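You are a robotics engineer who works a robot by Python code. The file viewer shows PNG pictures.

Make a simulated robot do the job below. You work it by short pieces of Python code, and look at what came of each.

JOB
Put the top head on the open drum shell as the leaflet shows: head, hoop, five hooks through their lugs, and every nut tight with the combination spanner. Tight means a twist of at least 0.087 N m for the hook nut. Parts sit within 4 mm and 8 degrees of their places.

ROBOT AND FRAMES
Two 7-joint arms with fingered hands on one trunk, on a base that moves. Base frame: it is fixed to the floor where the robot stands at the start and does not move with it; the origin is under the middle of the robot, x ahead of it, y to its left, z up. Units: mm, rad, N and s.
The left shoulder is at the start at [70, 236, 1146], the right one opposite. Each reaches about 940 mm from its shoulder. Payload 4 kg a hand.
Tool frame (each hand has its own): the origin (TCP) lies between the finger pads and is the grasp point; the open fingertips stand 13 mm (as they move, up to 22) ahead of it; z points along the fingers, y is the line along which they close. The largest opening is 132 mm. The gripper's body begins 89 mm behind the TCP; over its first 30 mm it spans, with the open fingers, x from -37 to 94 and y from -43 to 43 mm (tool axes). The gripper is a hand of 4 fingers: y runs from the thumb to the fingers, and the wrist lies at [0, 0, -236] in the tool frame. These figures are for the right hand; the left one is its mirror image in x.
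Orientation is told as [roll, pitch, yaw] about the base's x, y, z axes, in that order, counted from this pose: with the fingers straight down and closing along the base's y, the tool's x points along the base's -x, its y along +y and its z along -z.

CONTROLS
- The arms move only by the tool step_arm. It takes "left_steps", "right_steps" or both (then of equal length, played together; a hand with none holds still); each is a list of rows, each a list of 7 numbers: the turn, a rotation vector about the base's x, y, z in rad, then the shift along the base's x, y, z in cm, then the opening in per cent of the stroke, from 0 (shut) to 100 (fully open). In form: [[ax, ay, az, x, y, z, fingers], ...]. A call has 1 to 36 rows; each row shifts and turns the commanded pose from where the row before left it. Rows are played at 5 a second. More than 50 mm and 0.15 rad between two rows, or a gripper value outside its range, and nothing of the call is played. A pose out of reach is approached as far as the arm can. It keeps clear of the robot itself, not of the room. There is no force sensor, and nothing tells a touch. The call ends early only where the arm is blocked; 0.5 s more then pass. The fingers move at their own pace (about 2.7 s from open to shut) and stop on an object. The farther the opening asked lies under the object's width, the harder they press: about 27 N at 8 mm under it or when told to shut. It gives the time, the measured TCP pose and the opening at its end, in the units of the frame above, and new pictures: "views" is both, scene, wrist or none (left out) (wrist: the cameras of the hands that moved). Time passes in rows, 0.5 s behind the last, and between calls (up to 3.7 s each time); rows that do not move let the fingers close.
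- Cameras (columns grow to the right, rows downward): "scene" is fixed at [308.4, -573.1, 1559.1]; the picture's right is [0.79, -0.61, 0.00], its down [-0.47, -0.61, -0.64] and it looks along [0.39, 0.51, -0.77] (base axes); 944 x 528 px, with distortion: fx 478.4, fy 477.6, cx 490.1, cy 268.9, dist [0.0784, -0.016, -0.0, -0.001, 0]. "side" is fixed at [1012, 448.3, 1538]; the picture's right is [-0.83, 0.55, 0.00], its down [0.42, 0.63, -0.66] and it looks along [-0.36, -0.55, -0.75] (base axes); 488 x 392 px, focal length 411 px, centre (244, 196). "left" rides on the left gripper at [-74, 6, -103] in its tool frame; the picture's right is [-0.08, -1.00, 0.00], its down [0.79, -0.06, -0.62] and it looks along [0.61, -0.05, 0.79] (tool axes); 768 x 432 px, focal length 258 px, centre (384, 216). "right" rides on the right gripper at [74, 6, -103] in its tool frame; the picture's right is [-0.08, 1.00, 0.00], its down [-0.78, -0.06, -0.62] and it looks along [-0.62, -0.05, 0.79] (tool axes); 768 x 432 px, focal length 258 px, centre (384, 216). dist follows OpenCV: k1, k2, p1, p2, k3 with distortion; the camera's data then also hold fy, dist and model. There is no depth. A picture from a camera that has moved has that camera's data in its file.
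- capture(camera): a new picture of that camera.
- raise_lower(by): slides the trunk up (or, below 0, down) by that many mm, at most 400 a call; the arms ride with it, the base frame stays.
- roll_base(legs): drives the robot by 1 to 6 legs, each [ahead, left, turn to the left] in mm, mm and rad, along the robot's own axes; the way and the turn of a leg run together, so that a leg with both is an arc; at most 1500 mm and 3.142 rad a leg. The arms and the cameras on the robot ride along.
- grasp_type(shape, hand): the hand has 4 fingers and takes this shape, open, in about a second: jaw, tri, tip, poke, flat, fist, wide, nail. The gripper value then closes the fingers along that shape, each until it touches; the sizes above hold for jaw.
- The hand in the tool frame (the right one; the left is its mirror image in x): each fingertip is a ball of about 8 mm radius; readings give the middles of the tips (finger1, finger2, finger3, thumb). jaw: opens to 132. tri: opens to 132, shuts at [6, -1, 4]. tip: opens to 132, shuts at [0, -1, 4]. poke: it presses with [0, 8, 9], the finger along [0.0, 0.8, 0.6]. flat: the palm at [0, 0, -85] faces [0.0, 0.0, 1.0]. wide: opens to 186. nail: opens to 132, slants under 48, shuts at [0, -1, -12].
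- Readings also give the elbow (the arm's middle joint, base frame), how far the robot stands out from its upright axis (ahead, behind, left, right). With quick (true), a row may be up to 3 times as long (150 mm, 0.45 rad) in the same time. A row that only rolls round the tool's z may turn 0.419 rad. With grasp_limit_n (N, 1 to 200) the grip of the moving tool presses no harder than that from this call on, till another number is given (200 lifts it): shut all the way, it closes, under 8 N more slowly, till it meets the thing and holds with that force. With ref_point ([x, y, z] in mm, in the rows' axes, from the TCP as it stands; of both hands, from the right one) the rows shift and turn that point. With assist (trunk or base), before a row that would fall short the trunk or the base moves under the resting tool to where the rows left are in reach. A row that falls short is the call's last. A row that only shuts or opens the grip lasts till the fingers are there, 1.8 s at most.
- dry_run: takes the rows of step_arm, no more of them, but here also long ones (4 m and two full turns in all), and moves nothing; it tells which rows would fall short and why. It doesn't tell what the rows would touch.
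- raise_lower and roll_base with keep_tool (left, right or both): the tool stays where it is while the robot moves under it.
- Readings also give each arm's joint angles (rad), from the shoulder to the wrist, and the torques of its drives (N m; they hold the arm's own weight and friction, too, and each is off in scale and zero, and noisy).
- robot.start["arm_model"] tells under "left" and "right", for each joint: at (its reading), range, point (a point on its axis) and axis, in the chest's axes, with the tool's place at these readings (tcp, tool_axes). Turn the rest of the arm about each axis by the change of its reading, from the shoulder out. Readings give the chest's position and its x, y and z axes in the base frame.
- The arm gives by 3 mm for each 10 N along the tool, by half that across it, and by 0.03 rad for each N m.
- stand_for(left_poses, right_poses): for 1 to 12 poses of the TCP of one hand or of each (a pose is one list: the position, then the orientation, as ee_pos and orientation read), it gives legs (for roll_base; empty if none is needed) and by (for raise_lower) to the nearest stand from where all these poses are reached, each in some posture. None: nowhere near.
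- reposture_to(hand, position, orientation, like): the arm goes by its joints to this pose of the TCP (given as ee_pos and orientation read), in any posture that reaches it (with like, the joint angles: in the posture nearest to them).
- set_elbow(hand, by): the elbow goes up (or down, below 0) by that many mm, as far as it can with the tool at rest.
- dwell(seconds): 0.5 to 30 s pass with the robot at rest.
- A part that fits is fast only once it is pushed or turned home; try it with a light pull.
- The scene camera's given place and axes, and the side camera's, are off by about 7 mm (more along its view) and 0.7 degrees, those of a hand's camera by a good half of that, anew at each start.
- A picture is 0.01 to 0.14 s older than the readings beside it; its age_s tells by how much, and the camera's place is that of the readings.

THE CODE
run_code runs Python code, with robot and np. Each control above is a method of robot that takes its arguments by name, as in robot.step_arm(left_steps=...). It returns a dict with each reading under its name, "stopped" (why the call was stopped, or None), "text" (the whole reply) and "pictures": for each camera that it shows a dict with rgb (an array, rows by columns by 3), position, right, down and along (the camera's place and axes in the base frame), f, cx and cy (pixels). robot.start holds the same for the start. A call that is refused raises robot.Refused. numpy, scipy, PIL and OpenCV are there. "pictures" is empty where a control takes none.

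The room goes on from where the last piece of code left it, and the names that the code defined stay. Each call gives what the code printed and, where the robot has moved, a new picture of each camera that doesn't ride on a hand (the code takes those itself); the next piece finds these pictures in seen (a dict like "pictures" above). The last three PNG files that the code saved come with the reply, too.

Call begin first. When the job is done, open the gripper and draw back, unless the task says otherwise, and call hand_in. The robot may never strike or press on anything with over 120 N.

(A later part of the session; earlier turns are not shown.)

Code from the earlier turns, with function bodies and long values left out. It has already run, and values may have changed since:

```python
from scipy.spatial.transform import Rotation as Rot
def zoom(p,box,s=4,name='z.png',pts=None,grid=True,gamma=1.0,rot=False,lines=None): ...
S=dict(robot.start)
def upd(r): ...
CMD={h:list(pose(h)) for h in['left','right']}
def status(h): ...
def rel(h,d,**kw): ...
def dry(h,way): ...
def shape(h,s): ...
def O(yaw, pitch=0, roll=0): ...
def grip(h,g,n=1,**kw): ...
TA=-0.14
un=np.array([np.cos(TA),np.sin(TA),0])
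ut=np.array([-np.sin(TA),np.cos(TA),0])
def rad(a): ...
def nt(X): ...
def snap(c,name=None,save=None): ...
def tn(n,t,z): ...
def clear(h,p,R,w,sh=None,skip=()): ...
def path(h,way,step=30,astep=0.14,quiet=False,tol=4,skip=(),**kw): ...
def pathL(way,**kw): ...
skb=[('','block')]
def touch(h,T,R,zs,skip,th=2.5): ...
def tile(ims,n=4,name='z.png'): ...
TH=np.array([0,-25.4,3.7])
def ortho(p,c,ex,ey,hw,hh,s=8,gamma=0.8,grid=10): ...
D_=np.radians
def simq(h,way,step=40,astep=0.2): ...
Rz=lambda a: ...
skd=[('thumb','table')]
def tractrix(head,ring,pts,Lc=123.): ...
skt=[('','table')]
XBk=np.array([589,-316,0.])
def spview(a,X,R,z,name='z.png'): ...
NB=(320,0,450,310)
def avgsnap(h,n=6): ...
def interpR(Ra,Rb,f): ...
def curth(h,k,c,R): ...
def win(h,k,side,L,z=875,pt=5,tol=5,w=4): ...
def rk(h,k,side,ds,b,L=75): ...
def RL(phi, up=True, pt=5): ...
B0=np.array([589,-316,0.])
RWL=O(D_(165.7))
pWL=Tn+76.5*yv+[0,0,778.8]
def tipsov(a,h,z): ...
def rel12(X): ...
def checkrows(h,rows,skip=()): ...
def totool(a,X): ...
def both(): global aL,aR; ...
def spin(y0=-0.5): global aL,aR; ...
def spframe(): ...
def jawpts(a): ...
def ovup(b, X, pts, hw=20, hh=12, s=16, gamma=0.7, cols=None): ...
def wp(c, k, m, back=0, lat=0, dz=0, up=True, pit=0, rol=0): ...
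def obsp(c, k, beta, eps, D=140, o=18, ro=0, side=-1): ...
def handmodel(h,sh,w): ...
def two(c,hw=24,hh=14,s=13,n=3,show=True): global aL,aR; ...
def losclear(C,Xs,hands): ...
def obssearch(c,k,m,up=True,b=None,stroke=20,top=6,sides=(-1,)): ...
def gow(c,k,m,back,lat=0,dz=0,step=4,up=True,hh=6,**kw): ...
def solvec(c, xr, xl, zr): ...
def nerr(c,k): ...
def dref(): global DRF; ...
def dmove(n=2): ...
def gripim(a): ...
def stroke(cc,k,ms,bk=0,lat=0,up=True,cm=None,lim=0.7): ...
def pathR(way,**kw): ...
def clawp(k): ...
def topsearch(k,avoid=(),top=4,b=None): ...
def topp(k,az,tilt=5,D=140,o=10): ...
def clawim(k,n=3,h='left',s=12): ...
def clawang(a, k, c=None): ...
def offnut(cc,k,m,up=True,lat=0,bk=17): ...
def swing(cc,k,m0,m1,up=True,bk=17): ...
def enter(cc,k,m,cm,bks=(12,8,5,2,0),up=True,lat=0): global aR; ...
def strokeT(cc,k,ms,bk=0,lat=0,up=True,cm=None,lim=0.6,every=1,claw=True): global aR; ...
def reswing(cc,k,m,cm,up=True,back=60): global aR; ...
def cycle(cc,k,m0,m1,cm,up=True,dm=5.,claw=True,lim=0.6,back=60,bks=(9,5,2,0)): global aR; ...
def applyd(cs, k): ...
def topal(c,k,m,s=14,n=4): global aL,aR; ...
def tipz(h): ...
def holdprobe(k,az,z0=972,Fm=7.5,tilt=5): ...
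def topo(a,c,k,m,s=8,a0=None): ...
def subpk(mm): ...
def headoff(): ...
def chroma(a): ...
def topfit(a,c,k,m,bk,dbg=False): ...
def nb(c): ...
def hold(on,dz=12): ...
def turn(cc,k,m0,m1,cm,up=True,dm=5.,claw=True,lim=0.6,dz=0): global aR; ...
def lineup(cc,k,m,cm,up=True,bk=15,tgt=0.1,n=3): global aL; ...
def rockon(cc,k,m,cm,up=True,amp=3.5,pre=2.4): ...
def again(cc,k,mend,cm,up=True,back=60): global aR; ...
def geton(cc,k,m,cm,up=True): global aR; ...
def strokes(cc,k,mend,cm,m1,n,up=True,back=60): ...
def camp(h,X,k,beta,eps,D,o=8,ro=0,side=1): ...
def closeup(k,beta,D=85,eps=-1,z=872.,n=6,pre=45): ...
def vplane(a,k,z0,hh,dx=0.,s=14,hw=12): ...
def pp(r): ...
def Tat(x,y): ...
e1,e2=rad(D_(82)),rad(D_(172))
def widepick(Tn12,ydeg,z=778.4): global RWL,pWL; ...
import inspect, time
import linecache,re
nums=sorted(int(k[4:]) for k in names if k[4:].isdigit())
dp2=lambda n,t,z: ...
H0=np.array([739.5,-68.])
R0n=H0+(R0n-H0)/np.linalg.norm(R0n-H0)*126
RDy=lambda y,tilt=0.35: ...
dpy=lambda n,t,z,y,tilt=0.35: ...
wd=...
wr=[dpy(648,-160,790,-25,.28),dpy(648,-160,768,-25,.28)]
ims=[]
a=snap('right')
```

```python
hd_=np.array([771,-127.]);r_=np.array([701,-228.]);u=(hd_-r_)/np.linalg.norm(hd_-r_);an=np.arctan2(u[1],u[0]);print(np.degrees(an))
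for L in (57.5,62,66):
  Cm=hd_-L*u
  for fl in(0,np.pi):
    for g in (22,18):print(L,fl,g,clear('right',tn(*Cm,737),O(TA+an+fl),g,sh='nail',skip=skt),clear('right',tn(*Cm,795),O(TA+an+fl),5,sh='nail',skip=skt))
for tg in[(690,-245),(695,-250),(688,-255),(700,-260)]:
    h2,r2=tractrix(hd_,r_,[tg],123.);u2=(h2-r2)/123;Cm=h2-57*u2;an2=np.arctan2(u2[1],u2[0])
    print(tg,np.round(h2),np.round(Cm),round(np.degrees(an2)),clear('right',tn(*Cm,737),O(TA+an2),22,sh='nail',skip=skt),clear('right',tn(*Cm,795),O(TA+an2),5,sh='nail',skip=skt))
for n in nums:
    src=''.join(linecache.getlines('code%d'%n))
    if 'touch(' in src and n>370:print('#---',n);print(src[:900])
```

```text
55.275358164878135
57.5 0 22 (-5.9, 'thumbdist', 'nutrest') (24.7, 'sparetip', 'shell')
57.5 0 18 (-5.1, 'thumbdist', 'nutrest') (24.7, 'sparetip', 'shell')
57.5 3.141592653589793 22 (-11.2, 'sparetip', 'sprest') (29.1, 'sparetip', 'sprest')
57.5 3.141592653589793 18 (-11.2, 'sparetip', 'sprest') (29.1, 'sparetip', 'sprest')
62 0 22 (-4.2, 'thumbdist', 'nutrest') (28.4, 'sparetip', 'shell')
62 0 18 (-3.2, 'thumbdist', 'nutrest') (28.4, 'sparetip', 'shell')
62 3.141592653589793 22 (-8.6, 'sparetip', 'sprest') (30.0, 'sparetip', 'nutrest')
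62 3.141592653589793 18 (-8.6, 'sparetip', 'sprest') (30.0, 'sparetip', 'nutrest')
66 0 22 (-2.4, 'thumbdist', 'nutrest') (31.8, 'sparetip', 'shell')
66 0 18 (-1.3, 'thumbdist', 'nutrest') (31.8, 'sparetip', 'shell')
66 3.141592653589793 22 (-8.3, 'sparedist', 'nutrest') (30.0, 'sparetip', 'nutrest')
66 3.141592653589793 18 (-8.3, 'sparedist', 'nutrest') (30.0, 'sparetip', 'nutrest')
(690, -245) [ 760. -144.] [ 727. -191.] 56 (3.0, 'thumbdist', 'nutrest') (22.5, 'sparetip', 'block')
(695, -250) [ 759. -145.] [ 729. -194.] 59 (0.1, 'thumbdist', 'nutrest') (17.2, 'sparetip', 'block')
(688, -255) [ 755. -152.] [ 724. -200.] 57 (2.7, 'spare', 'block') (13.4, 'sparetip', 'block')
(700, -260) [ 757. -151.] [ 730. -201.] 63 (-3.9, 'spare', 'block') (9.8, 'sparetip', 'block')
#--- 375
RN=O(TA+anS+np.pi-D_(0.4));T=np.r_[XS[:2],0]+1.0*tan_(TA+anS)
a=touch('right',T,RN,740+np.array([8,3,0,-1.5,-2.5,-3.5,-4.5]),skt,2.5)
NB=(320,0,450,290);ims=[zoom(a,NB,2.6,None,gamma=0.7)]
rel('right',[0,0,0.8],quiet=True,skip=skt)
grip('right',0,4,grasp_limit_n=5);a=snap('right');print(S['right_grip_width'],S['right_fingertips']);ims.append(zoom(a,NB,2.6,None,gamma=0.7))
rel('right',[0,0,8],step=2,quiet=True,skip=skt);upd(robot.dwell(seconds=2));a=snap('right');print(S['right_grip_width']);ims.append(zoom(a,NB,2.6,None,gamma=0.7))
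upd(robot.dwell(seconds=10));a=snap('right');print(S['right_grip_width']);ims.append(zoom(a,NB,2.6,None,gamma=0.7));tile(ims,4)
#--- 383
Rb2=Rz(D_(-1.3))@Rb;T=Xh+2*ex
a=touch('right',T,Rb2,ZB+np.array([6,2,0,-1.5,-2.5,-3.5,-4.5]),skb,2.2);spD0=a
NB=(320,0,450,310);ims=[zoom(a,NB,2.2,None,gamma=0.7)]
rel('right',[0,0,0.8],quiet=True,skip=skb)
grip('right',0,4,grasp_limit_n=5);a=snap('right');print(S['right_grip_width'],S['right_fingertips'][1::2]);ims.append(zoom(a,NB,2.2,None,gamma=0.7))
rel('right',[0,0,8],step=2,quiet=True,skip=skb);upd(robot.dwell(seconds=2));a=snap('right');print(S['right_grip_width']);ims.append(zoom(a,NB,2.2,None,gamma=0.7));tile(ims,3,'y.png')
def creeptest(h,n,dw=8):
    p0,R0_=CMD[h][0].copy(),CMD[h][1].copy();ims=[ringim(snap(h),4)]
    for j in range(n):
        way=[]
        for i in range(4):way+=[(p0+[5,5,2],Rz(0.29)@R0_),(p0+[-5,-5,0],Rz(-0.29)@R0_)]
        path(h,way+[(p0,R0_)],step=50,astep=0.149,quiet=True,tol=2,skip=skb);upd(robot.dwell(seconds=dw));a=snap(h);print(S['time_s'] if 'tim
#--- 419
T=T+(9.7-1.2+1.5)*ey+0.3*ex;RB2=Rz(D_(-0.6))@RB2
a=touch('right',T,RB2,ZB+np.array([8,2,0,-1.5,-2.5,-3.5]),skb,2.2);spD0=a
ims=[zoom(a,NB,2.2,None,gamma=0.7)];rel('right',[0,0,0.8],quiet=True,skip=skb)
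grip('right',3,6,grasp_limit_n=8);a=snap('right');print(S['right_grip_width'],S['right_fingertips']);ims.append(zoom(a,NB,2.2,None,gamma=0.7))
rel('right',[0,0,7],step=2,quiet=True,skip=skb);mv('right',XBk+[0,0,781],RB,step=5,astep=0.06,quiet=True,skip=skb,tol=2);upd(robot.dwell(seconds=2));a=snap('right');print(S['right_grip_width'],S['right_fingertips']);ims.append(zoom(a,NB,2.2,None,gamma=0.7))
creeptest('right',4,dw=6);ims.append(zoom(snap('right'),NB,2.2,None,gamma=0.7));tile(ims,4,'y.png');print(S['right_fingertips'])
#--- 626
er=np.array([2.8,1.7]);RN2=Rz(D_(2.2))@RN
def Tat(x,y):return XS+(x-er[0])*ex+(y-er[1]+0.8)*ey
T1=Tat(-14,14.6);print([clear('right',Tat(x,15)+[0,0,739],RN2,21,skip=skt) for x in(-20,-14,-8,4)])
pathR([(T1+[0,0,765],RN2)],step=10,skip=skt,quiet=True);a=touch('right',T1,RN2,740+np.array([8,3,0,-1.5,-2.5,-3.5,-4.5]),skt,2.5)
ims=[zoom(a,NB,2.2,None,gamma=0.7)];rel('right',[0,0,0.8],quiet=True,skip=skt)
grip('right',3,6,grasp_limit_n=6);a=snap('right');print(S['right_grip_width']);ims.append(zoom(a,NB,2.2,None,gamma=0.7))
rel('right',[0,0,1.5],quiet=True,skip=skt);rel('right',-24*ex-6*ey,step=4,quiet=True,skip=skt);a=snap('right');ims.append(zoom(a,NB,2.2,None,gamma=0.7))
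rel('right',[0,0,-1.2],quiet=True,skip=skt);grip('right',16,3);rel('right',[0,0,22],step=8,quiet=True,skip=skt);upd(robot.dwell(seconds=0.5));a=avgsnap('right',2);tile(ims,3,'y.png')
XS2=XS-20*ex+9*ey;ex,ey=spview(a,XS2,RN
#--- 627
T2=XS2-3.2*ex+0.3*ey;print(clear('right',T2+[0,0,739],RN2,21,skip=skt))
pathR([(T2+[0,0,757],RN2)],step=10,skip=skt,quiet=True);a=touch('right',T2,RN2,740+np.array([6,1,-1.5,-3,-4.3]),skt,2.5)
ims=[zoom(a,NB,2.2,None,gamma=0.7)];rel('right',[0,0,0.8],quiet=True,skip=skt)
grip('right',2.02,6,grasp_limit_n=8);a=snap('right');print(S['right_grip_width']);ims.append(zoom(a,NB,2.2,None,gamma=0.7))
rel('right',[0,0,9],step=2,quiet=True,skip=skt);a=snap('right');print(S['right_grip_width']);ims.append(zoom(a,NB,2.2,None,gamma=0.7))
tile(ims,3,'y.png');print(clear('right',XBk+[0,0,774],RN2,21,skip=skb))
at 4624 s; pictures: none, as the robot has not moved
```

```python
w0=[dpy(698.5,-228,775,-82,.03),dpy(698.5,-228,762,-82,.03)];w1=[dpy(698.5,-228,752.8,-82,.03)];wd=[dpy(694,-234,753,-74,.05),dpy(691,-236,753,-66,.07)]
for w in w0+w1+wd:print(clear('right',*w,32,sh='tip',skip=skd))
pathR(w0,step=8,skip=skd,quiet=True);a=snap('right');print(nt(a['tp']+a['tR']@TH));ims=[zoom(a,(240,110,440,290),2,None,gamma=0.7)]
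for w in w1+wd:
    path('right',[w],step=3,astep=0.04,skip=skd,tol=2,quiet=True);a=snap('right');ims.append(zoom(a,(240,110,440,290),2,None,gamma=0.7));print(np.round(a['tp']-CMD['right'][0],1),S['right_grip_width'])
path('right',[dpy(691,-236,762,-66,.07),dpy(691,-236,800,-66,.07)],step=5,skip=skd,tol=2,quiet=True);upd(robot.dwell(seconds=0.5));a=snap('right');ims.append(zoom(a,(240,110,440,290),2,None,gamma=0.7));tile(ims,3,'y.png')
ortho(a,tn(712,-175,744),un,ut,70,85,s=5).save('z.png')
```

```text
(17.9, 'thumbtip', 'block')
(17.9, 'thumbdist', 'block')
(15.4, 'fintip', 'table')
(13.3, 'thumbtip', 'block')
(6.6, 'fintip', 'block')
[ 700.299 -228.519  761.75 ]
[ 2.8 -1.8  4.7] 31.8
[3.5 0.8 5.5] 30.7
[3.6 0.6 4.5] 32.7
at 4632 s; pictures: scene, side, y.png, z.png
```

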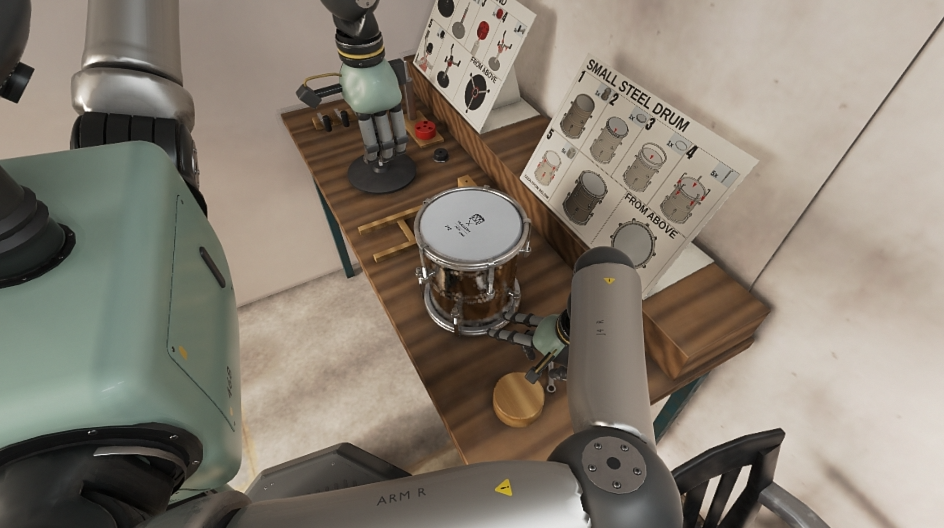

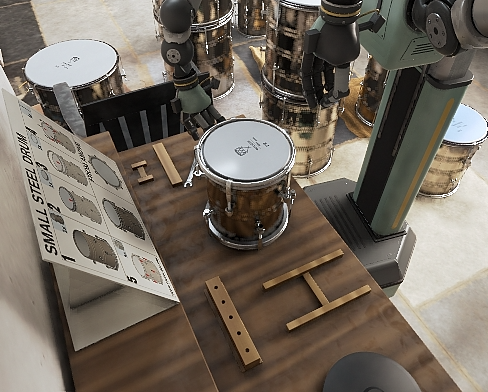

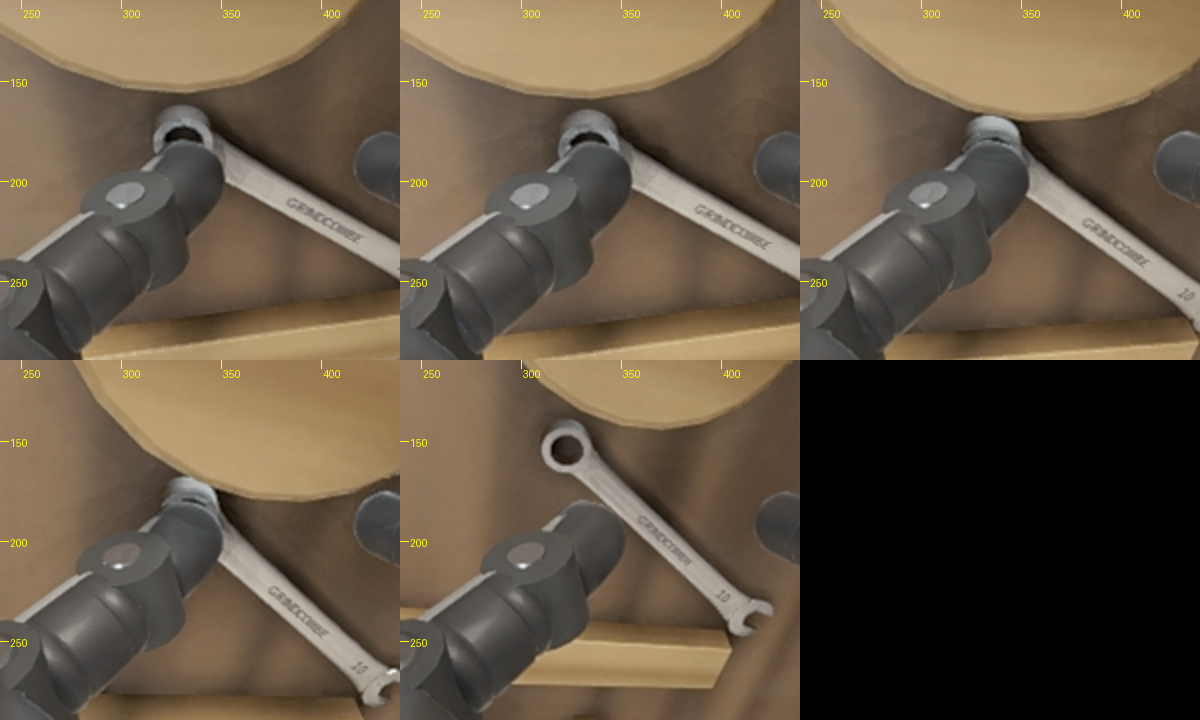

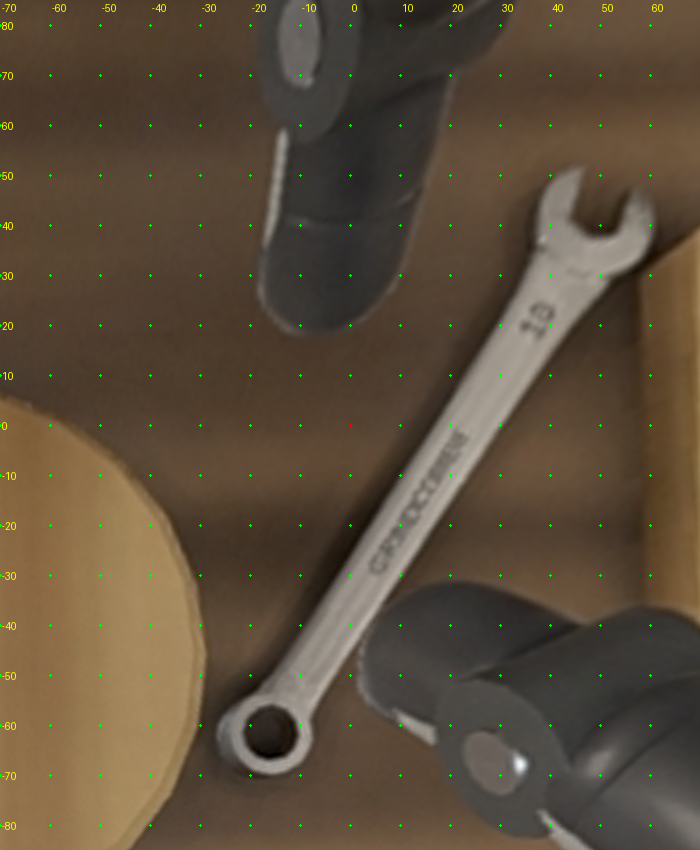

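```python
hd_=np.array([762,-131.]);r_=np.array([694.5,-236.]);u=(hd_-r_)/np.linalg.norm(hd_-r_);an=np.arctan2(u[1],u[0]);print(np.degrees(an))
for L in (57.5,60):
  Cm=hd_-L*u
  for dy in(0,-6):
    for g in (21,18):print(L,dy,g,clear('right',tn(*Cm,737),O(TA+an+D_(dy)),g,sh='nail',skip=skt),clear('right',tn(*Cm,795),O(TA+an+D_(dy)),5,sh='nail',skip=skt))
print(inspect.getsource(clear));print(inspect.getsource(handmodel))
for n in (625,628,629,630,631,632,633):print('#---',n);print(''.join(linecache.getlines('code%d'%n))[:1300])
```

```text
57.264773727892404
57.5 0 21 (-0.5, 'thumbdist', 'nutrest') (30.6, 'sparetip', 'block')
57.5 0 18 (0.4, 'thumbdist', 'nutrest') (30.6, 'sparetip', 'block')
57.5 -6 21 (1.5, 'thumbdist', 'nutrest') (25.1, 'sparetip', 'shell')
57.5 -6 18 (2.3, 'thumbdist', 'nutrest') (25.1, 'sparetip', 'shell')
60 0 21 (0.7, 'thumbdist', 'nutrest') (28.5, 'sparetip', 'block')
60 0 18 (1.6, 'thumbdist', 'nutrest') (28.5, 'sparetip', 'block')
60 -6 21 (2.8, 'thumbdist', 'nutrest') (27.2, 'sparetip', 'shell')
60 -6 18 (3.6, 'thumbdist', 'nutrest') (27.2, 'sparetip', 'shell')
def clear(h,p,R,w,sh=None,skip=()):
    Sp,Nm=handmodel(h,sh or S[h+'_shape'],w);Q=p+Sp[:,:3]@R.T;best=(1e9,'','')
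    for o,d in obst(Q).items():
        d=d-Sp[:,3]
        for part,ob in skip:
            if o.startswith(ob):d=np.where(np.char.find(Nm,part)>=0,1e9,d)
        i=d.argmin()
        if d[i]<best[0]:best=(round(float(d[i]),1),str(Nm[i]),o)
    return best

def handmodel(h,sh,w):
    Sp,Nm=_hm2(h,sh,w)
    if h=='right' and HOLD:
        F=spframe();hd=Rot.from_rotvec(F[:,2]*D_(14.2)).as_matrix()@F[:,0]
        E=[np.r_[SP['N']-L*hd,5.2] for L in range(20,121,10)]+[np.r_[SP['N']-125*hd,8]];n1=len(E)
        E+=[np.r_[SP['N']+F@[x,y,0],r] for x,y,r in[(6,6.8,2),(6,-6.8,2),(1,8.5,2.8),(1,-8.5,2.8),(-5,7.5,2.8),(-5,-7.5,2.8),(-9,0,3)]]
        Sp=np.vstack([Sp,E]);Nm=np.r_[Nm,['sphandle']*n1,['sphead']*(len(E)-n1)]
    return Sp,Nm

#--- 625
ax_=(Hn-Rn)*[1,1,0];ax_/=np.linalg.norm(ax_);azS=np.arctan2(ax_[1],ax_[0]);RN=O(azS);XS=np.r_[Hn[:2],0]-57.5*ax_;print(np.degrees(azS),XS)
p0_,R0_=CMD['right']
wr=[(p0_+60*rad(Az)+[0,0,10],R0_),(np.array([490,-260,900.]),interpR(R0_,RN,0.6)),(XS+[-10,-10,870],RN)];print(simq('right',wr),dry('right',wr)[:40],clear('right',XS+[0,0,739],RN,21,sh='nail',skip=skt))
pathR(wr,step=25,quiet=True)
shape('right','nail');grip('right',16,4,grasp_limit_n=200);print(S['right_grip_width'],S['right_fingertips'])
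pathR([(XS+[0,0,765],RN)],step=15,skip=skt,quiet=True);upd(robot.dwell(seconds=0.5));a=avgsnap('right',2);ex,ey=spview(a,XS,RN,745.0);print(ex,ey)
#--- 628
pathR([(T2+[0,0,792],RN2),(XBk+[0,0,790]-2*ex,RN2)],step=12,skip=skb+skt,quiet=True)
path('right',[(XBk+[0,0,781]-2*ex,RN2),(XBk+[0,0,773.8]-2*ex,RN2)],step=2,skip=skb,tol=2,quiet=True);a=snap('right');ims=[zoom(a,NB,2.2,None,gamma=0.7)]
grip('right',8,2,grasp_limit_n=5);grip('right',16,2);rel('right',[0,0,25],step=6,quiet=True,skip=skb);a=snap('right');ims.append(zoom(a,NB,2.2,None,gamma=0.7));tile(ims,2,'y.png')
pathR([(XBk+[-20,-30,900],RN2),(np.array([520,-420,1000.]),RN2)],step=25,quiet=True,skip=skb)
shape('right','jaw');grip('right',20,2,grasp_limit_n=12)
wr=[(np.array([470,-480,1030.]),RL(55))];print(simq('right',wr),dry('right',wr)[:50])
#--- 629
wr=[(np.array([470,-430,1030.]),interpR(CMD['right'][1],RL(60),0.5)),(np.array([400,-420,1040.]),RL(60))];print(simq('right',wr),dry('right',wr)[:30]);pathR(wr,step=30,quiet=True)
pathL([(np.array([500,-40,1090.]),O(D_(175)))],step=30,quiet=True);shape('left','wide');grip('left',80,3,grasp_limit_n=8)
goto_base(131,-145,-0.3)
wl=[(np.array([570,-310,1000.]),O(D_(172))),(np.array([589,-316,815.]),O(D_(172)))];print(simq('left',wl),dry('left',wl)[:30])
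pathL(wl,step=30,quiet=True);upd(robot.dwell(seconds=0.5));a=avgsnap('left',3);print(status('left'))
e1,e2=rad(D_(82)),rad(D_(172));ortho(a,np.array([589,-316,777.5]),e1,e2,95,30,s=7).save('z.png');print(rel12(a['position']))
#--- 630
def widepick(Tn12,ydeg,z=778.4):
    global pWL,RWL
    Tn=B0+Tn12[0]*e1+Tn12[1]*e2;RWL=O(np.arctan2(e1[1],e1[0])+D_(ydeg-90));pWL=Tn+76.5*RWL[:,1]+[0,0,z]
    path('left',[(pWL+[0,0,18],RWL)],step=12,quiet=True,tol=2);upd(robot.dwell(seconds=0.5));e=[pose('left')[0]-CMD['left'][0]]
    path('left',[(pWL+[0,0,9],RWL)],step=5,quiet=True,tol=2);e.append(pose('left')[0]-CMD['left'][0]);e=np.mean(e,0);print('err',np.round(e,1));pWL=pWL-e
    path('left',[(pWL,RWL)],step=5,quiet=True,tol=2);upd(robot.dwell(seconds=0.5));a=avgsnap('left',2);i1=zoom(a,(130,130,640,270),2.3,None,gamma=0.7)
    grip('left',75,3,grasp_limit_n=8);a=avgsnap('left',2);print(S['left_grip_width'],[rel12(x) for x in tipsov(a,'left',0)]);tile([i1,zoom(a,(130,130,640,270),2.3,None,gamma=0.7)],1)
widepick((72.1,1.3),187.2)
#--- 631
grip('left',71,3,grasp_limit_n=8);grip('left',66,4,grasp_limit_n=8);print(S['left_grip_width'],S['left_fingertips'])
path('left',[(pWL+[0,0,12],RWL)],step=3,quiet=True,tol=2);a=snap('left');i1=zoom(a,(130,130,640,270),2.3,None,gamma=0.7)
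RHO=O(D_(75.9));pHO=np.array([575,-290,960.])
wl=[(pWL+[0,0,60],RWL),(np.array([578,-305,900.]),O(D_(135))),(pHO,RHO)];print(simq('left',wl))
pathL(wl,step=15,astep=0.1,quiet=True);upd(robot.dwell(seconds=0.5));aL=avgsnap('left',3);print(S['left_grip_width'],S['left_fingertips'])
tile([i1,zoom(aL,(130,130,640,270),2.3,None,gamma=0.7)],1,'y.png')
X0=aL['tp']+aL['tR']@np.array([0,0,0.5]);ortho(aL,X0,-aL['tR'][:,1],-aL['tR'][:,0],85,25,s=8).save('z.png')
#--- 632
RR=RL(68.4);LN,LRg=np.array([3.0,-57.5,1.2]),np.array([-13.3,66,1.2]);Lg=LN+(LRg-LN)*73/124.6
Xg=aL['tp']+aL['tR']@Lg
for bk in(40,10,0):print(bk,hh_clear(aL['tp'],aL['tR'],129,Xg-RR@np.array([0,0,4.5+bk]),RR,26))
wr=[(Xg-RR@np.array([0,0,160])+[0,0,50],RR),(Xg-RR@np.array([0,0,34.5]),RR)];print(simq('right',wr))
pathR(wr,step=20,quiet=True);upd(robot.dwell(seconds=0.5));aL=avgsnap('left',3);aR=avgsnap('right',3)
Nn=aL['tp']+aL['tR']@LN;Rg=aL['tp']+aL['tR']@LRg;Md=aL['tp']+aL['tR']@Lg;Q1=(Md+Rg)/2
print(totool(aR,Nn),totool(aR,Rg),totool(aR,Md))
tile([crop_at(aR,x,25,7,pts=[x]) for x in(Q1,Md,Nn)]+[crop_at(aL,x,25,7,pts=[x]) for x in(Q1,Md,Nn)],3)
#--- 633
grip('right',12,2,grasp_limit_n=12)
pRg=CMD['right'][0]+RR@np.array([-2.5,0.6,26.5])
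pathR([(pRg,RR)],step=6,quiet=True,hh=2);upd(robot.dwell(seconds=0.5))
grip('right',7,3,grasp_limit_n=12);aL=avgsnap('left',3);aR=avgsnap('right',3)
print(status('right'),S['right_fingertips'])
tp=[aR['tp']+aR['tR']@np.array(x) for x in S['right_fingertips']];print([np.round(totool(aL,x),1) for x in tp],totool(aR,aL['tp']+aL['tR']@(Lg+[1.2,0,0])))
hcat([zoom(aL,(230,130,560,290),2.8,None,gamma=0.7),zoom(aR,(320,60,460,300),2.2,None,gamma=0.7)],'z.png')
at 4632 s; pictures: none, as the robot has not moved
```

```python
Cm=hd_-59.5*u;XS=tn(*Cm,0);RN=O(TA+an-D_(5))
pathR([(tn(700,-205,850),interpR(CMD['right'][1],RN,0.5)),(XS+[-10,-10,860],RN)],step=15,quiet=True)
shape('right','nail');grip('right',14.5,4,grasp_limit_n=200);print(S['right_grip_width'],S['right_fingertips'])
pathR([(XS+[0,0,790],RN),(XS+[0,0,760],RN)],step=12,skip=skt,quiet=True);upd(robot.dwell(seconds=0.5));a=avgsnap('right',2);ex,ey=spview(a,XS,RN,744.5);print(ex,ey,status('right'))
zoom(a,(150,0,620,300),2,'y.png',gamma=0.7)
```

```text
18.0 [[23.3, 102.1, -11.9], [-0.5, 17.2, -10.1], [-23.0, 102.1, -11.8], [-0.2, -19.6, -11.7]]
tp rel [ -1.1   1.6 761.8]
[-0.716 -0.698  0.   ] [ 0.698 -0.716  0.   ] right p=[ 698.8 -282.2  762.1] o=[0.001 0.003 0.772] w=18.9 err=[ 1.4 -1.1  2.1] aerr=[-0.001  0.003 -0.   ] q=[ 1.59 -0.11 -2.08  1.04 -1.13  0.26  0.13]
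at 4642 s; pictures: scene, side, z.png, y.png
```

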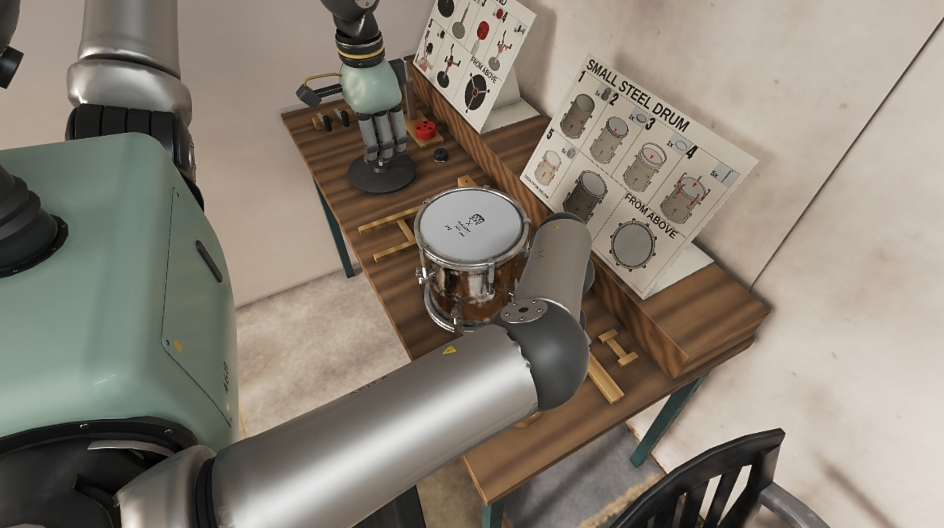

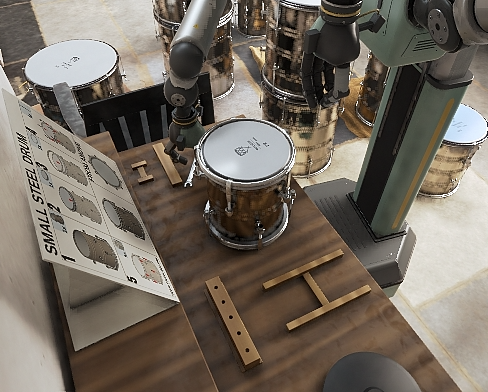

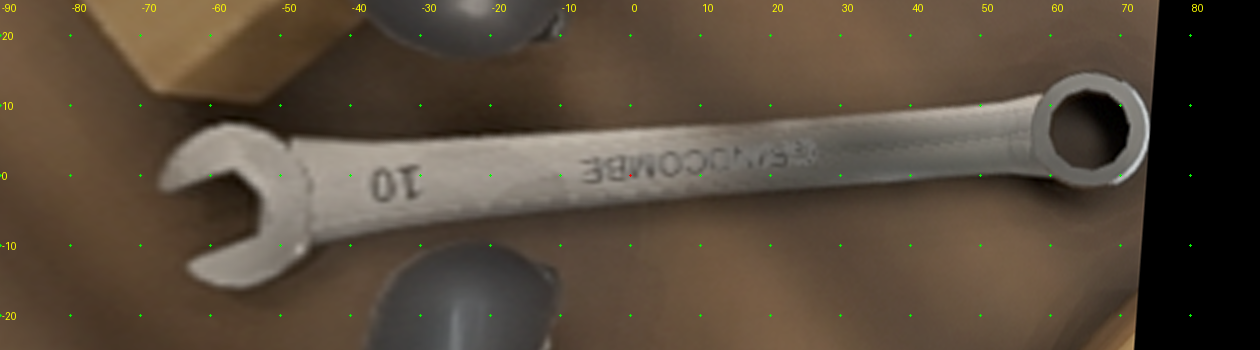

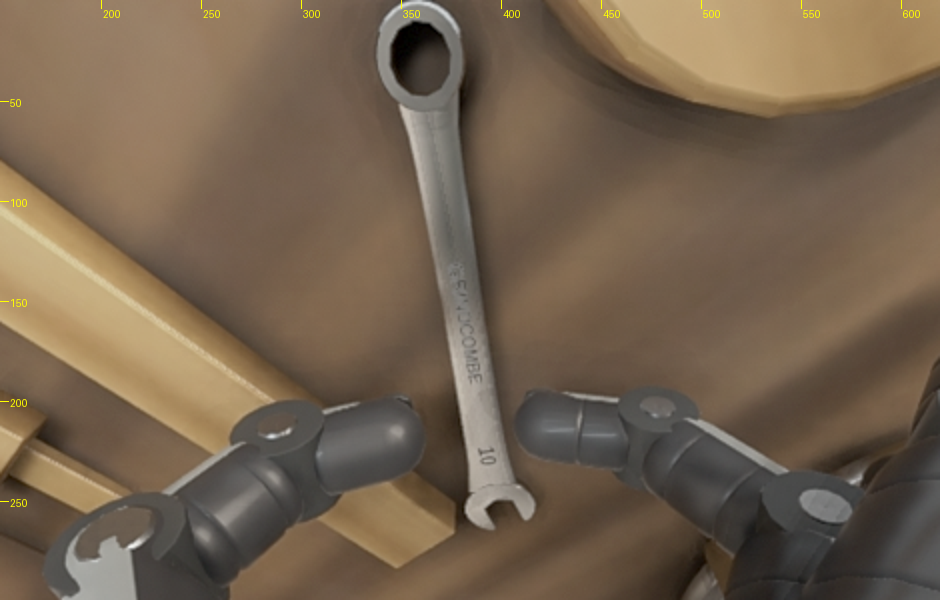

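```python
RN2=Rz(D_(2.5))@RN;T2=XS-1.3*ey+0.2*ex;print(clear('right',T2+[0,0,737],RN2,19,skip=skt))
skt2=skt+[('thumb','nutrest')]
pathR([(T2+[0,0,752],RN2)],step=6,skip=skt2,quiet=True);a=touch('right',T2,RN2,740+np.array([6,1,-1.5,-3,-4.3]),skt2,2.5)
ims=[zoom(a,NB,2.2,None,gamma=0.7)];rel('right',[0,0,0.8],quiet=True,skip=skt2)
grip('right',2.02,6,grasp_limit_n=8);a=snap('right');print(S['right_grip_width']);ims.append(zoom(a,NB,2.2,None,gamma=0.7))
rel('right',[0,0,9],step=2,quiet=True,skip=skt2);a=snap('right');print(S['right_grip_width']);ims.append(zoom(a,NB,2.2,None,gamma=0.7))
tile(ims,3,'y.png');RBk=O(D_(82));print(clear('right',XBk+[0,0,774],RBk,21,skip=skb))
```

```text
(2.9, 'thumbdist', 'nutrest')
746.0 [  1.4  -0.7 747.8] [-0. -0. -0.]
741.0 [  1.8  -0.7 742.5] [ 1.2  0.1 -0.7]
738.5 [  0.8  -0.2 740.9] [ 0.5  0.  -0.6]
737.0 [  1.2  -0.4 740.4] [-0.3 -0.1  1.1]
735.7 [  2.5  -0.3 738.8] [-2.3 -0.4  3.5]
3.7
3.6
(36.5, 'thumbtip', 'table')
at 4649 s; pictures: scene, side, y.png
```

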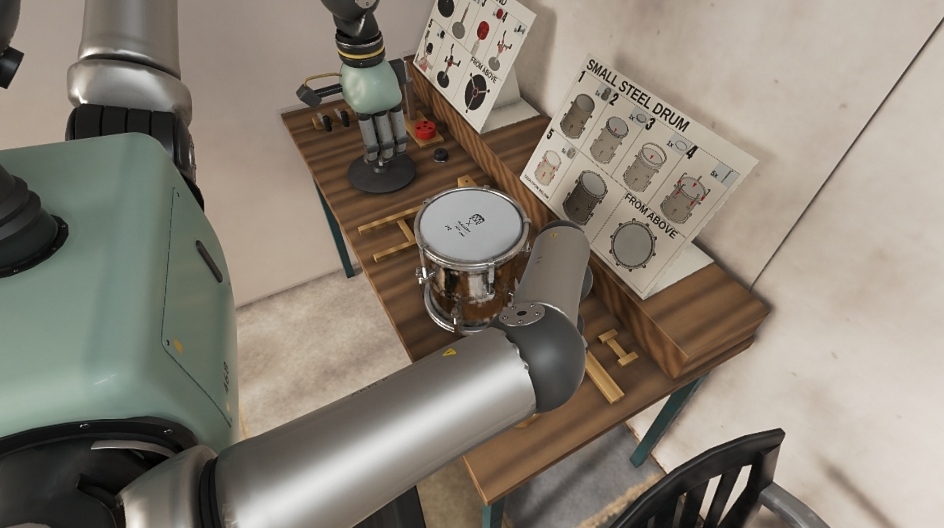

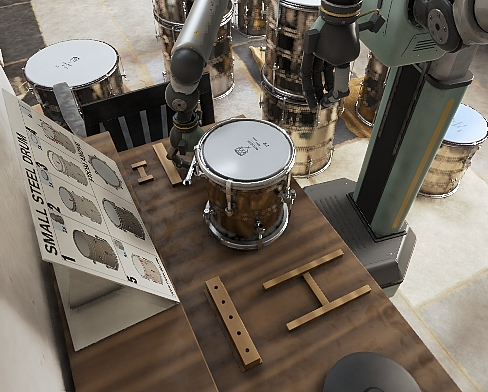

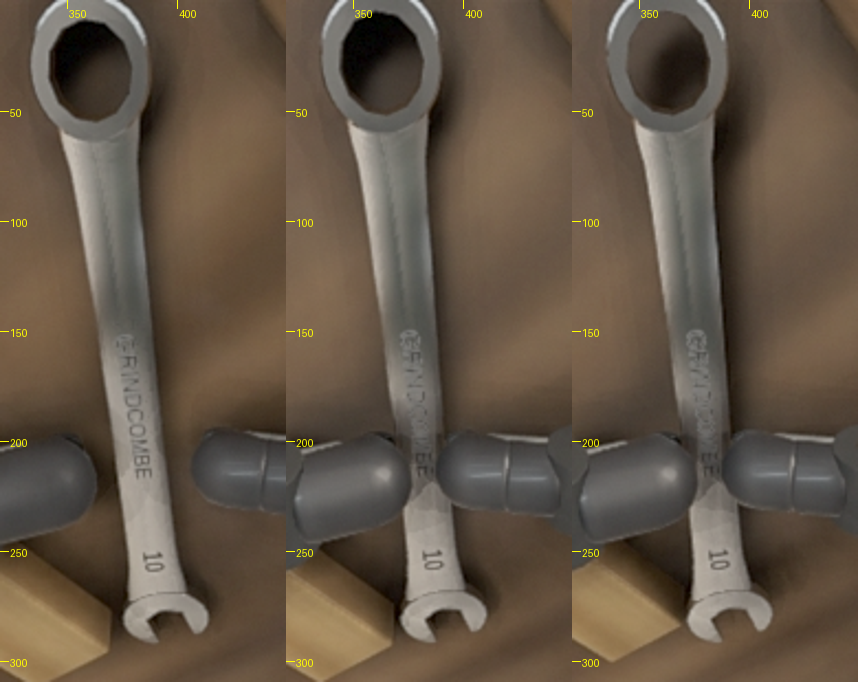

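```python
RBk=O(D_(79.5));exb=np.r_[RBk[:2,0],0]
pathR([(T2+[0,0,792],RN2),(XBk+[0,0,790]-2*exb,RBk)],step=12,astep=0.08,skip=skb+skt2,quiet=True)
path('right',[(XBk+[0,0,781]-2*exb,RBk),(XBk+[0,0,773.3]-2*exb,RBk)],step=2,skip=skb,tol=2,quiet=True);a=snap('right');ims=[zoom(a,NB,2.2,None,gamma=0.7)];print(status('right'))
grip('right',8,2,grasp_limit_n=5);grip('right',16,2);rel('right',[0,0,25],step=6,quiet=True,skip=skb);a=snap('right');ims.append(zoom(a,NB,2.2,None,gamma=0.7));tile(ims,2,'y.png')
ortho(a,np.array([589,-316,777.5]),e1,e2,95,30,s=7).save('z.png')
print(XBk)
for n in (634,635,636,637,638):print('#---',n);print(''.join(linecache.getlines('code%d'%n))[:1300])
```

```text
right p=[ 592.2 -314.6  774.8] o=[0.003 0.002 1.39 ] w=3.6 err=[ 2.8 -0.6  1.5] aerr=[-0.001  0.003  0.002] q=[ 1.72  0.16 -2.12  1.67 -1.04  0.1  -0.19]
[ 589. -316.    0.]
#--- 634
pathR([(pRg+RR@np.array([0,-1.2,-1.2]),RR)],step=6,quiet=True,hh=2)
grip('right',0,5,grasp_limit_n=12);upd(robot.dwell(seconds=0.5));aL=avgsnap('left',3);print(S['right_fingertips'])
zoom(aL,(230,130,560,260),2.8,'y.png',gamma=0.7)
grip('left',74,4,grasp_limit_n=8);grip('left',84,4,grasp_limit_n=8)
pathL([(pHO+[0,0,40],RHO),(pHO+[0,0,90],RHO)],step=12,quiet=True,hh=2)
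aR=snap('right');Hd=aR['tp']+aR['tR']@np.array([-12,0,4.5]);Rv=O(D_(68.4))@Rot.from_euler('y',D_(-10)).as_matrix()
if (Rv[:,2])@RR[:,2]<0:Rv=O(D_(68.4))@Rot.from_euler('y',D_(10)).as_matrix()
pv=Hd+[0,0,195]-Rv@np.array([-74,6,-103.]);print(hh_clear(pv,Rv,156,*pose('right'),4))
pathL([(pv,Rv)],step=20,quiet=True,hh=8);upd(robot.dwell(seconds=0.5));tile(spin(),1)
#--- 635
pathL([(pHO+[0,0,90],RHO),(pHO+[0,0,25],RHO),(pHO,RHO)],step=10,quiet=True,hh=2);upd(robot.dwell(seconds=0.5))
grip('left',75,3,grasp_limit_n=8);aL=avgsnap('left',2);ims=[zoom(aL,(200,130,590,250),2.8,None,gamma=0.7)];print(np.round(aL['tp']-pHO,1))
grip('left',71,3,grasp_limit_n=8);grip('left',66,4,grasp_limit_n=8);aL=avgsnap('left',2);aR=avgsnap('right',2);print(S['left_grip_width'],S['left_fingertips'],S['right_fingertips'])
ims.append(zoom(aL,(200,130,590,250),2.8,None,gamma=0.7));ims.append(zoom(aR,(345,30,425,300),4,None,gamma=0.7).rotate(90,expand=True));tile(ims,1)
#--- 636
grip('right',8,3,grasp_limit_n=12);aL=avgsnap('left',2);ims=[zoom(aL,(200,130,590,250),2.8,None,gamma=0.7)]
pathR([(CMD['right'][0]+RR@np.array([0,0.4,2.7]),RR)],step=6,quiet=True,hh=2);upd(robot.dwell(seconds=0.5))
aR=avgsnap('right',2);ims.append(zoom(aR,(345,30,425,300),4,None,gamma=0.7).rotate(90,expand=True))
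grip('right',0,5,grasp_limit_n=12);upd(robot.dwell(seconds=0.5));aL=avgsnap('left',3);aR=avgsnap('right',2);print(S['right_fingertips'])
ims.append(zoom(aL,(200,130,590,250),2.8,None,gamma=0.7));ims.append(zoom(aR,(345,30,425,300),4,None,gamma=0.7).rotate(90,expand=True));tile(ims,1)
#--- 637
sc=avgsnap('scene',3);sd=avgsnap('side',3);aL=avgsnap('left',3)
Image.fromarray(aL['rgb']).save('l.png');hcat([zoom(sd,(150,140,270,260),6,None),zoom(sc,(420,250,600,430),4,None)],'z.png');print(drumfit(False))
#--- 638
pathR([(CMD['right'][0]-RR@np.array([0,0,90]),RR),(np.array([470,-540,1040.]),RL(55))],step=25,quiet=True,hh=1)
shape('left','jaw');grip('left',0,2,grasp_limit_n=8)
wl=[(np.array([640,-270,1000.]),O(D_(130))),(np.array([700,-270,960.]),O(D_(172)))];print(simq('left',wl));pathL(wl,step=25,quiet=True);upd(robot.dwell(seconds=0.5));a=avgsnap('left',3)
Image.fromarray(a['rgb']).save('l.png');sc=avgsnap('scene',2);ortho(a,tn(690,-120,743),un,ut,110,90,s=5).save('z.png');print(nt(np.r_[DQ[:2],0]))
at 4659 s; pictures: scene, side, y.png, z.png
```

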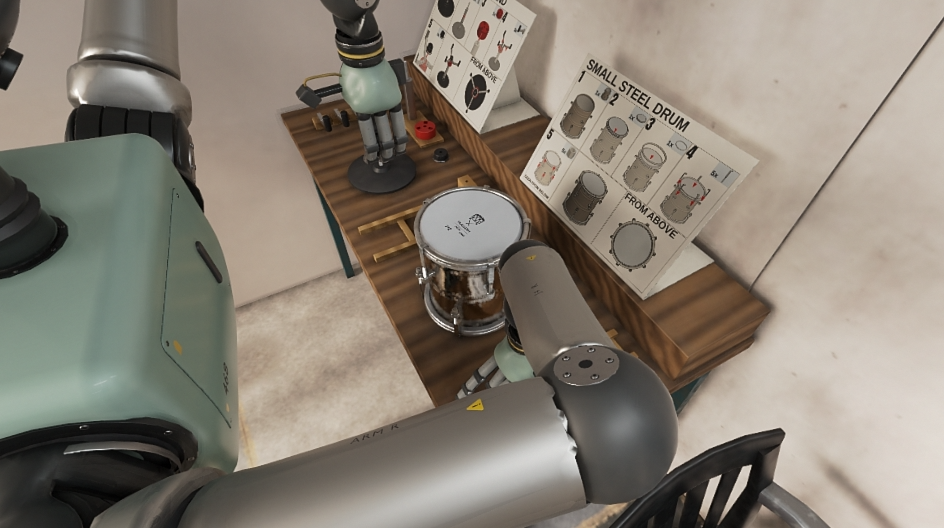

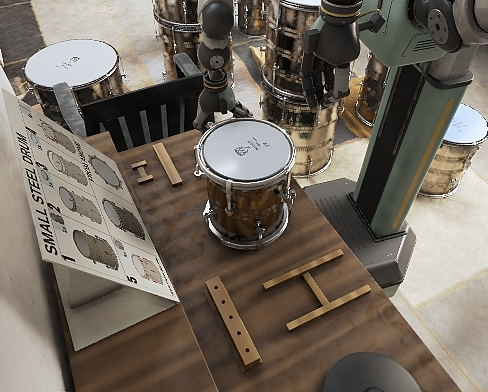

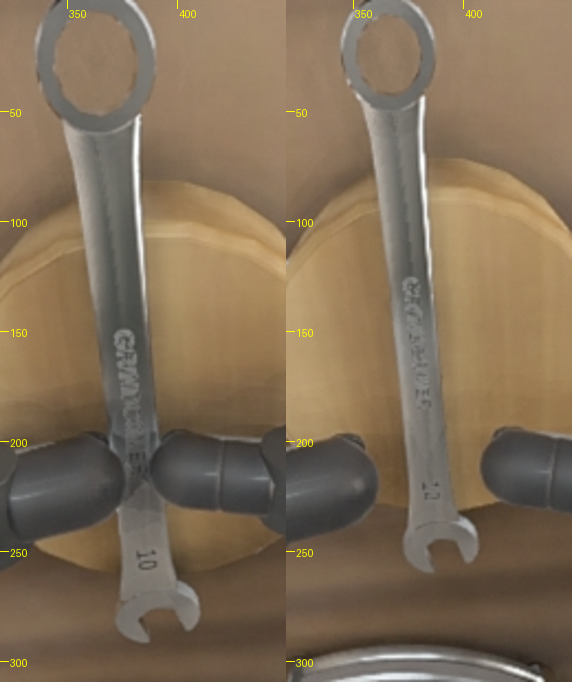

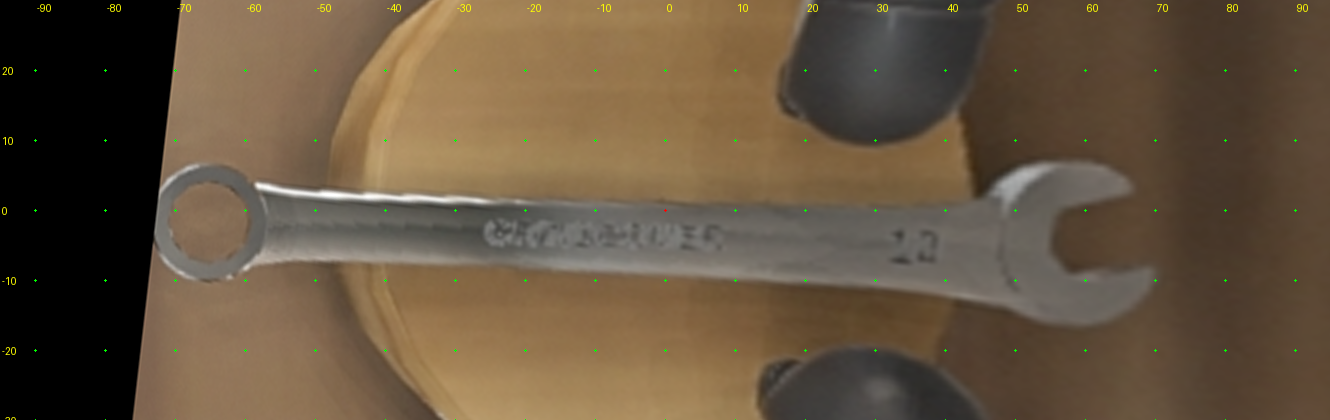

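```python
pathR([(XBk+[-20,-30,900],RBk),(np.array([520,-420,1000.]),RBk)],step=25,quiet=True,skip=skb)
shape('right','jaw');grip('right',20,2,grasp_limit_n=12)
wr=[(np.array([470,-430,1030.]),interpR(CMD['right'][1],RL(60),0.5)),(np.array([420,-470,1040.]),RL(60))];print(simq('right',wr),dry('right',wr)[:30]);pathR(wr,step=30,quiet=True)
shape('left','wide');grip('left',80,3,grasp_limit_n=8)
wl=[(np.array([560,-150,1090.]),O(D_(172))),(np.array([570,-310,1000.]),O(D_(172))),(np.array([589,-316,815.]),O(D_(172)))];print(simq('left',wl),dry('left',wl)[:30])
pathL(wl,step=30,quiet=True);upd(robot.dwell(seconds=0.5));a=avgsnap('left',3);print(status('left'))
e1,e2=rad(D_(82)),rad(D_(172));ortho(a,np.array([589,-316,777.5]),e1,e2,95,30,s=7).save('z.png');print(rel12(a['position']),B0)
```

```text
((0.31, 4, 11), (106, 'stack', 11), array([ 1.57,  1.79, -2.14,  2.21,  0.14,  0.97,  1.12])) every row is in reach
right fi
((0.12, 5, 0), (98, 'hook1', 23), array([ 1.86, -0.  , -2.16,  1.61, -0.97,  0.26,  1.77])) every row is in reach
left fin
hand-hand (124.1, 'fin', 'fintip')
left p=[ 588.6 -316.3  815.7] o=[0.003 0.003 3.002] w=152.5 err=[-0.4 -0.3  0.7] aerr=[-0.003 -0.003  0.   ] q=[ 1.92 -0.03 -2.24  1.66 -0.86  0.29  1.84]
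[ -9.8  69.9 916.3] [ 589. -316.    0.]
at 4678 s; pictures: scene, side, z.png
```

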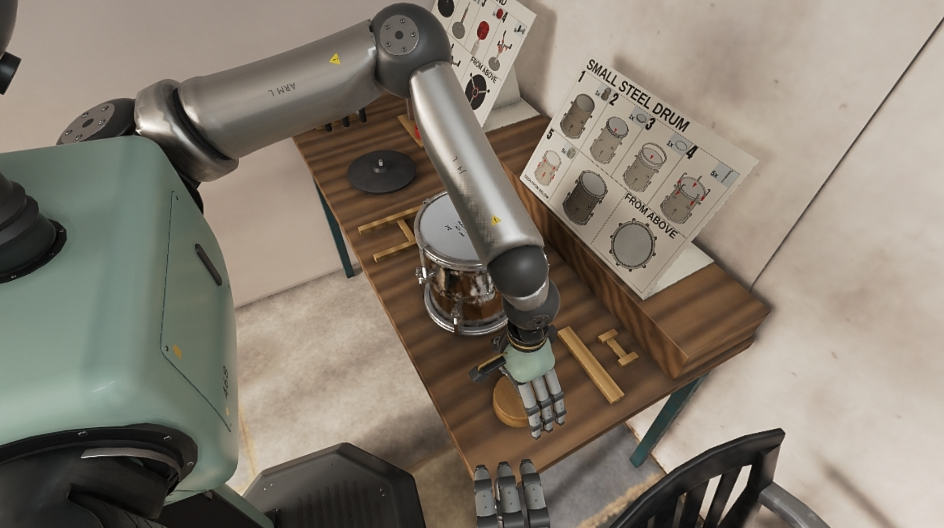

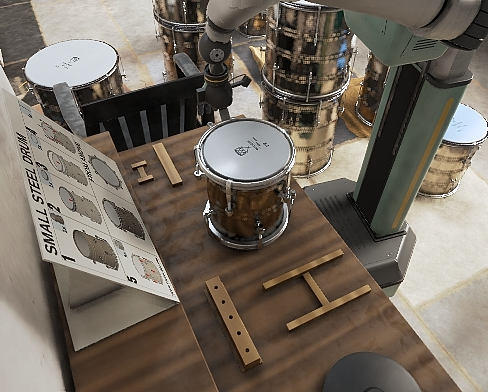

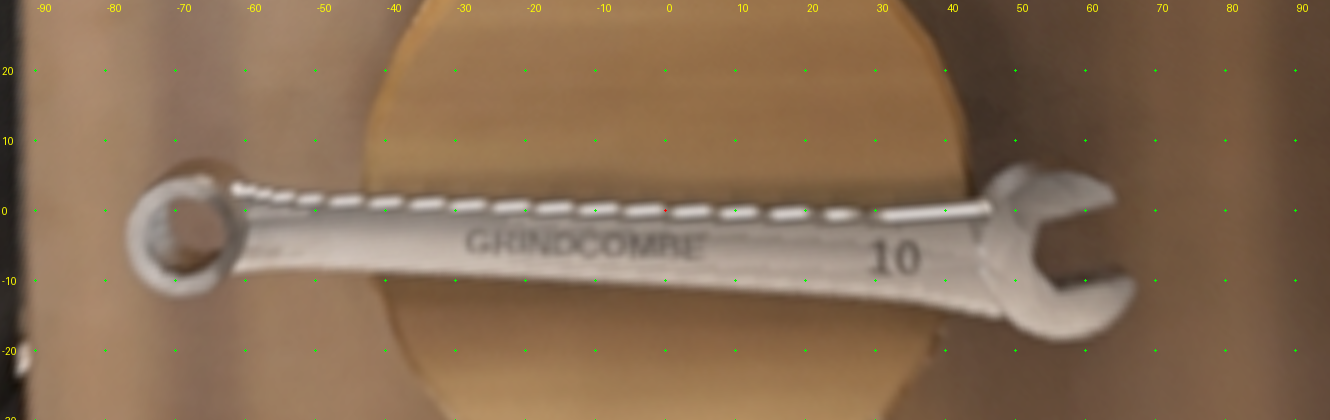

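```python
widepick((73.0,-2.6),184.5)
```

```text
err [-0.2 -0.4  0.6]
137.0 [array([-81.5,   8. , 773.8]), array([-79.4, -14.6, 773.2]), array([-77.4, -37. , 774.2]), array([ 76.5,  -2.7, 775.2])]
at 4683 s; pictures: scene, side, z.png
```

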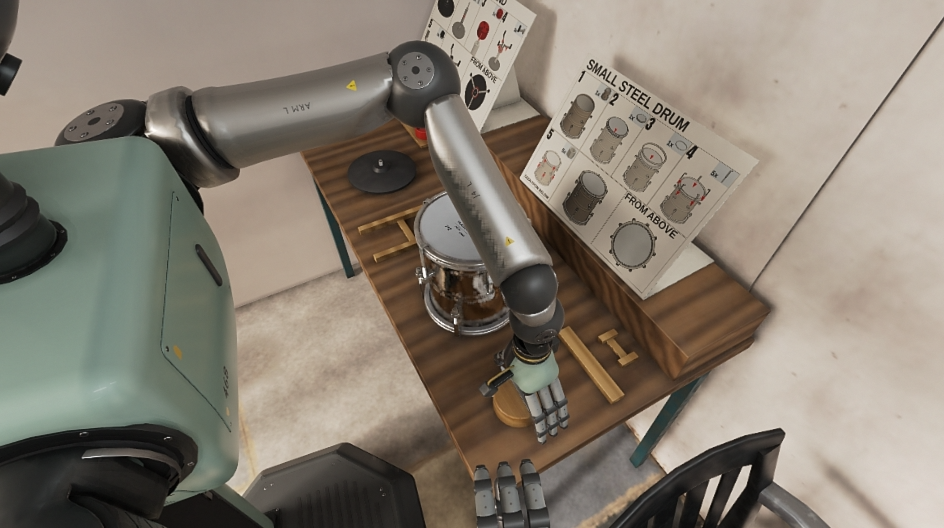

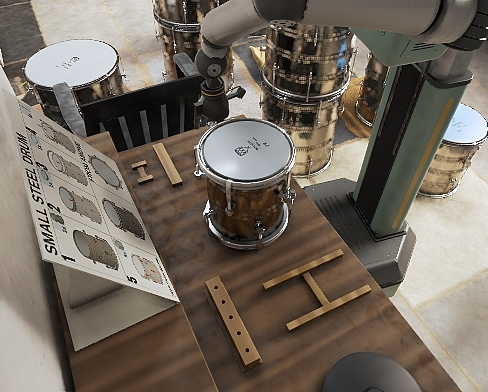

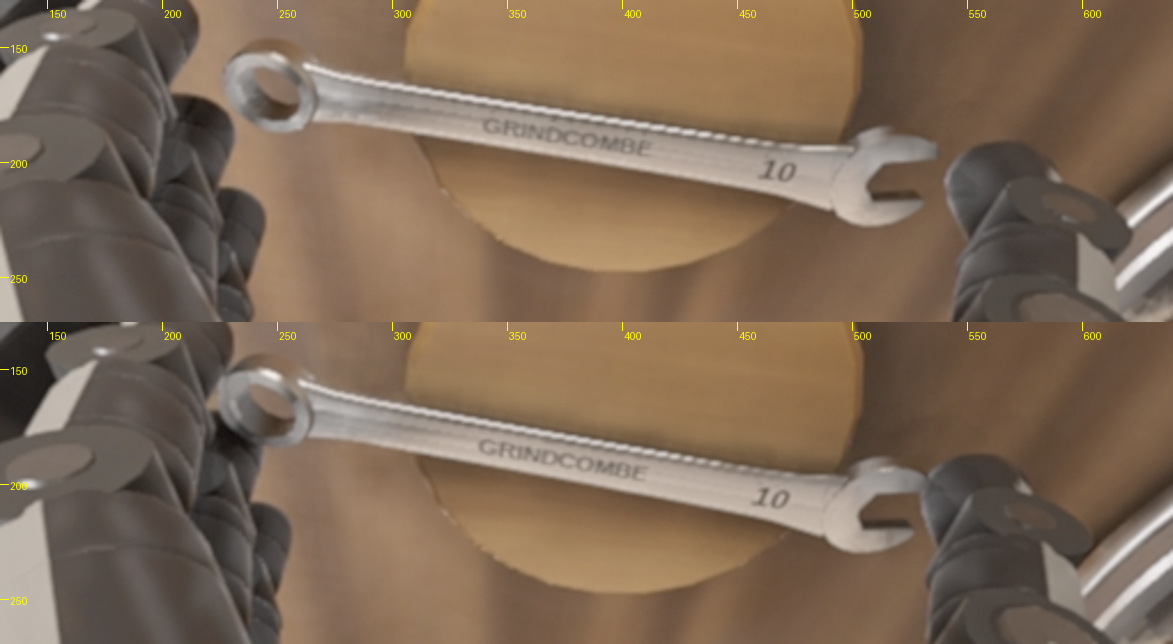

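```python
grip('left',71,3,grasp_limit_n=8);grip('left',66,4,grasp_limit_n=8);print(S['left_grip_width'],S['left_fingertips'])
path('left',[(pWL+[0,0,12],RWL)],step=3,quiet=True,tol=2);upd(robot.dwell(seconds=1));a=snap('left');i1=zoom(a,(130,130,640,270),2.3,None,gamma=0.7);print(S['left_grip_width'])
i1.save('y.png')
```

```text
128.3 [[-23.7, 74.7, 5.4], [-0.1, 67.4, 6.7], [22.7, 68.6, 6.9], [-0.2, -72.6, 3.9]]
129.2
at 4688 s; pictures: scene, side, y.png
```

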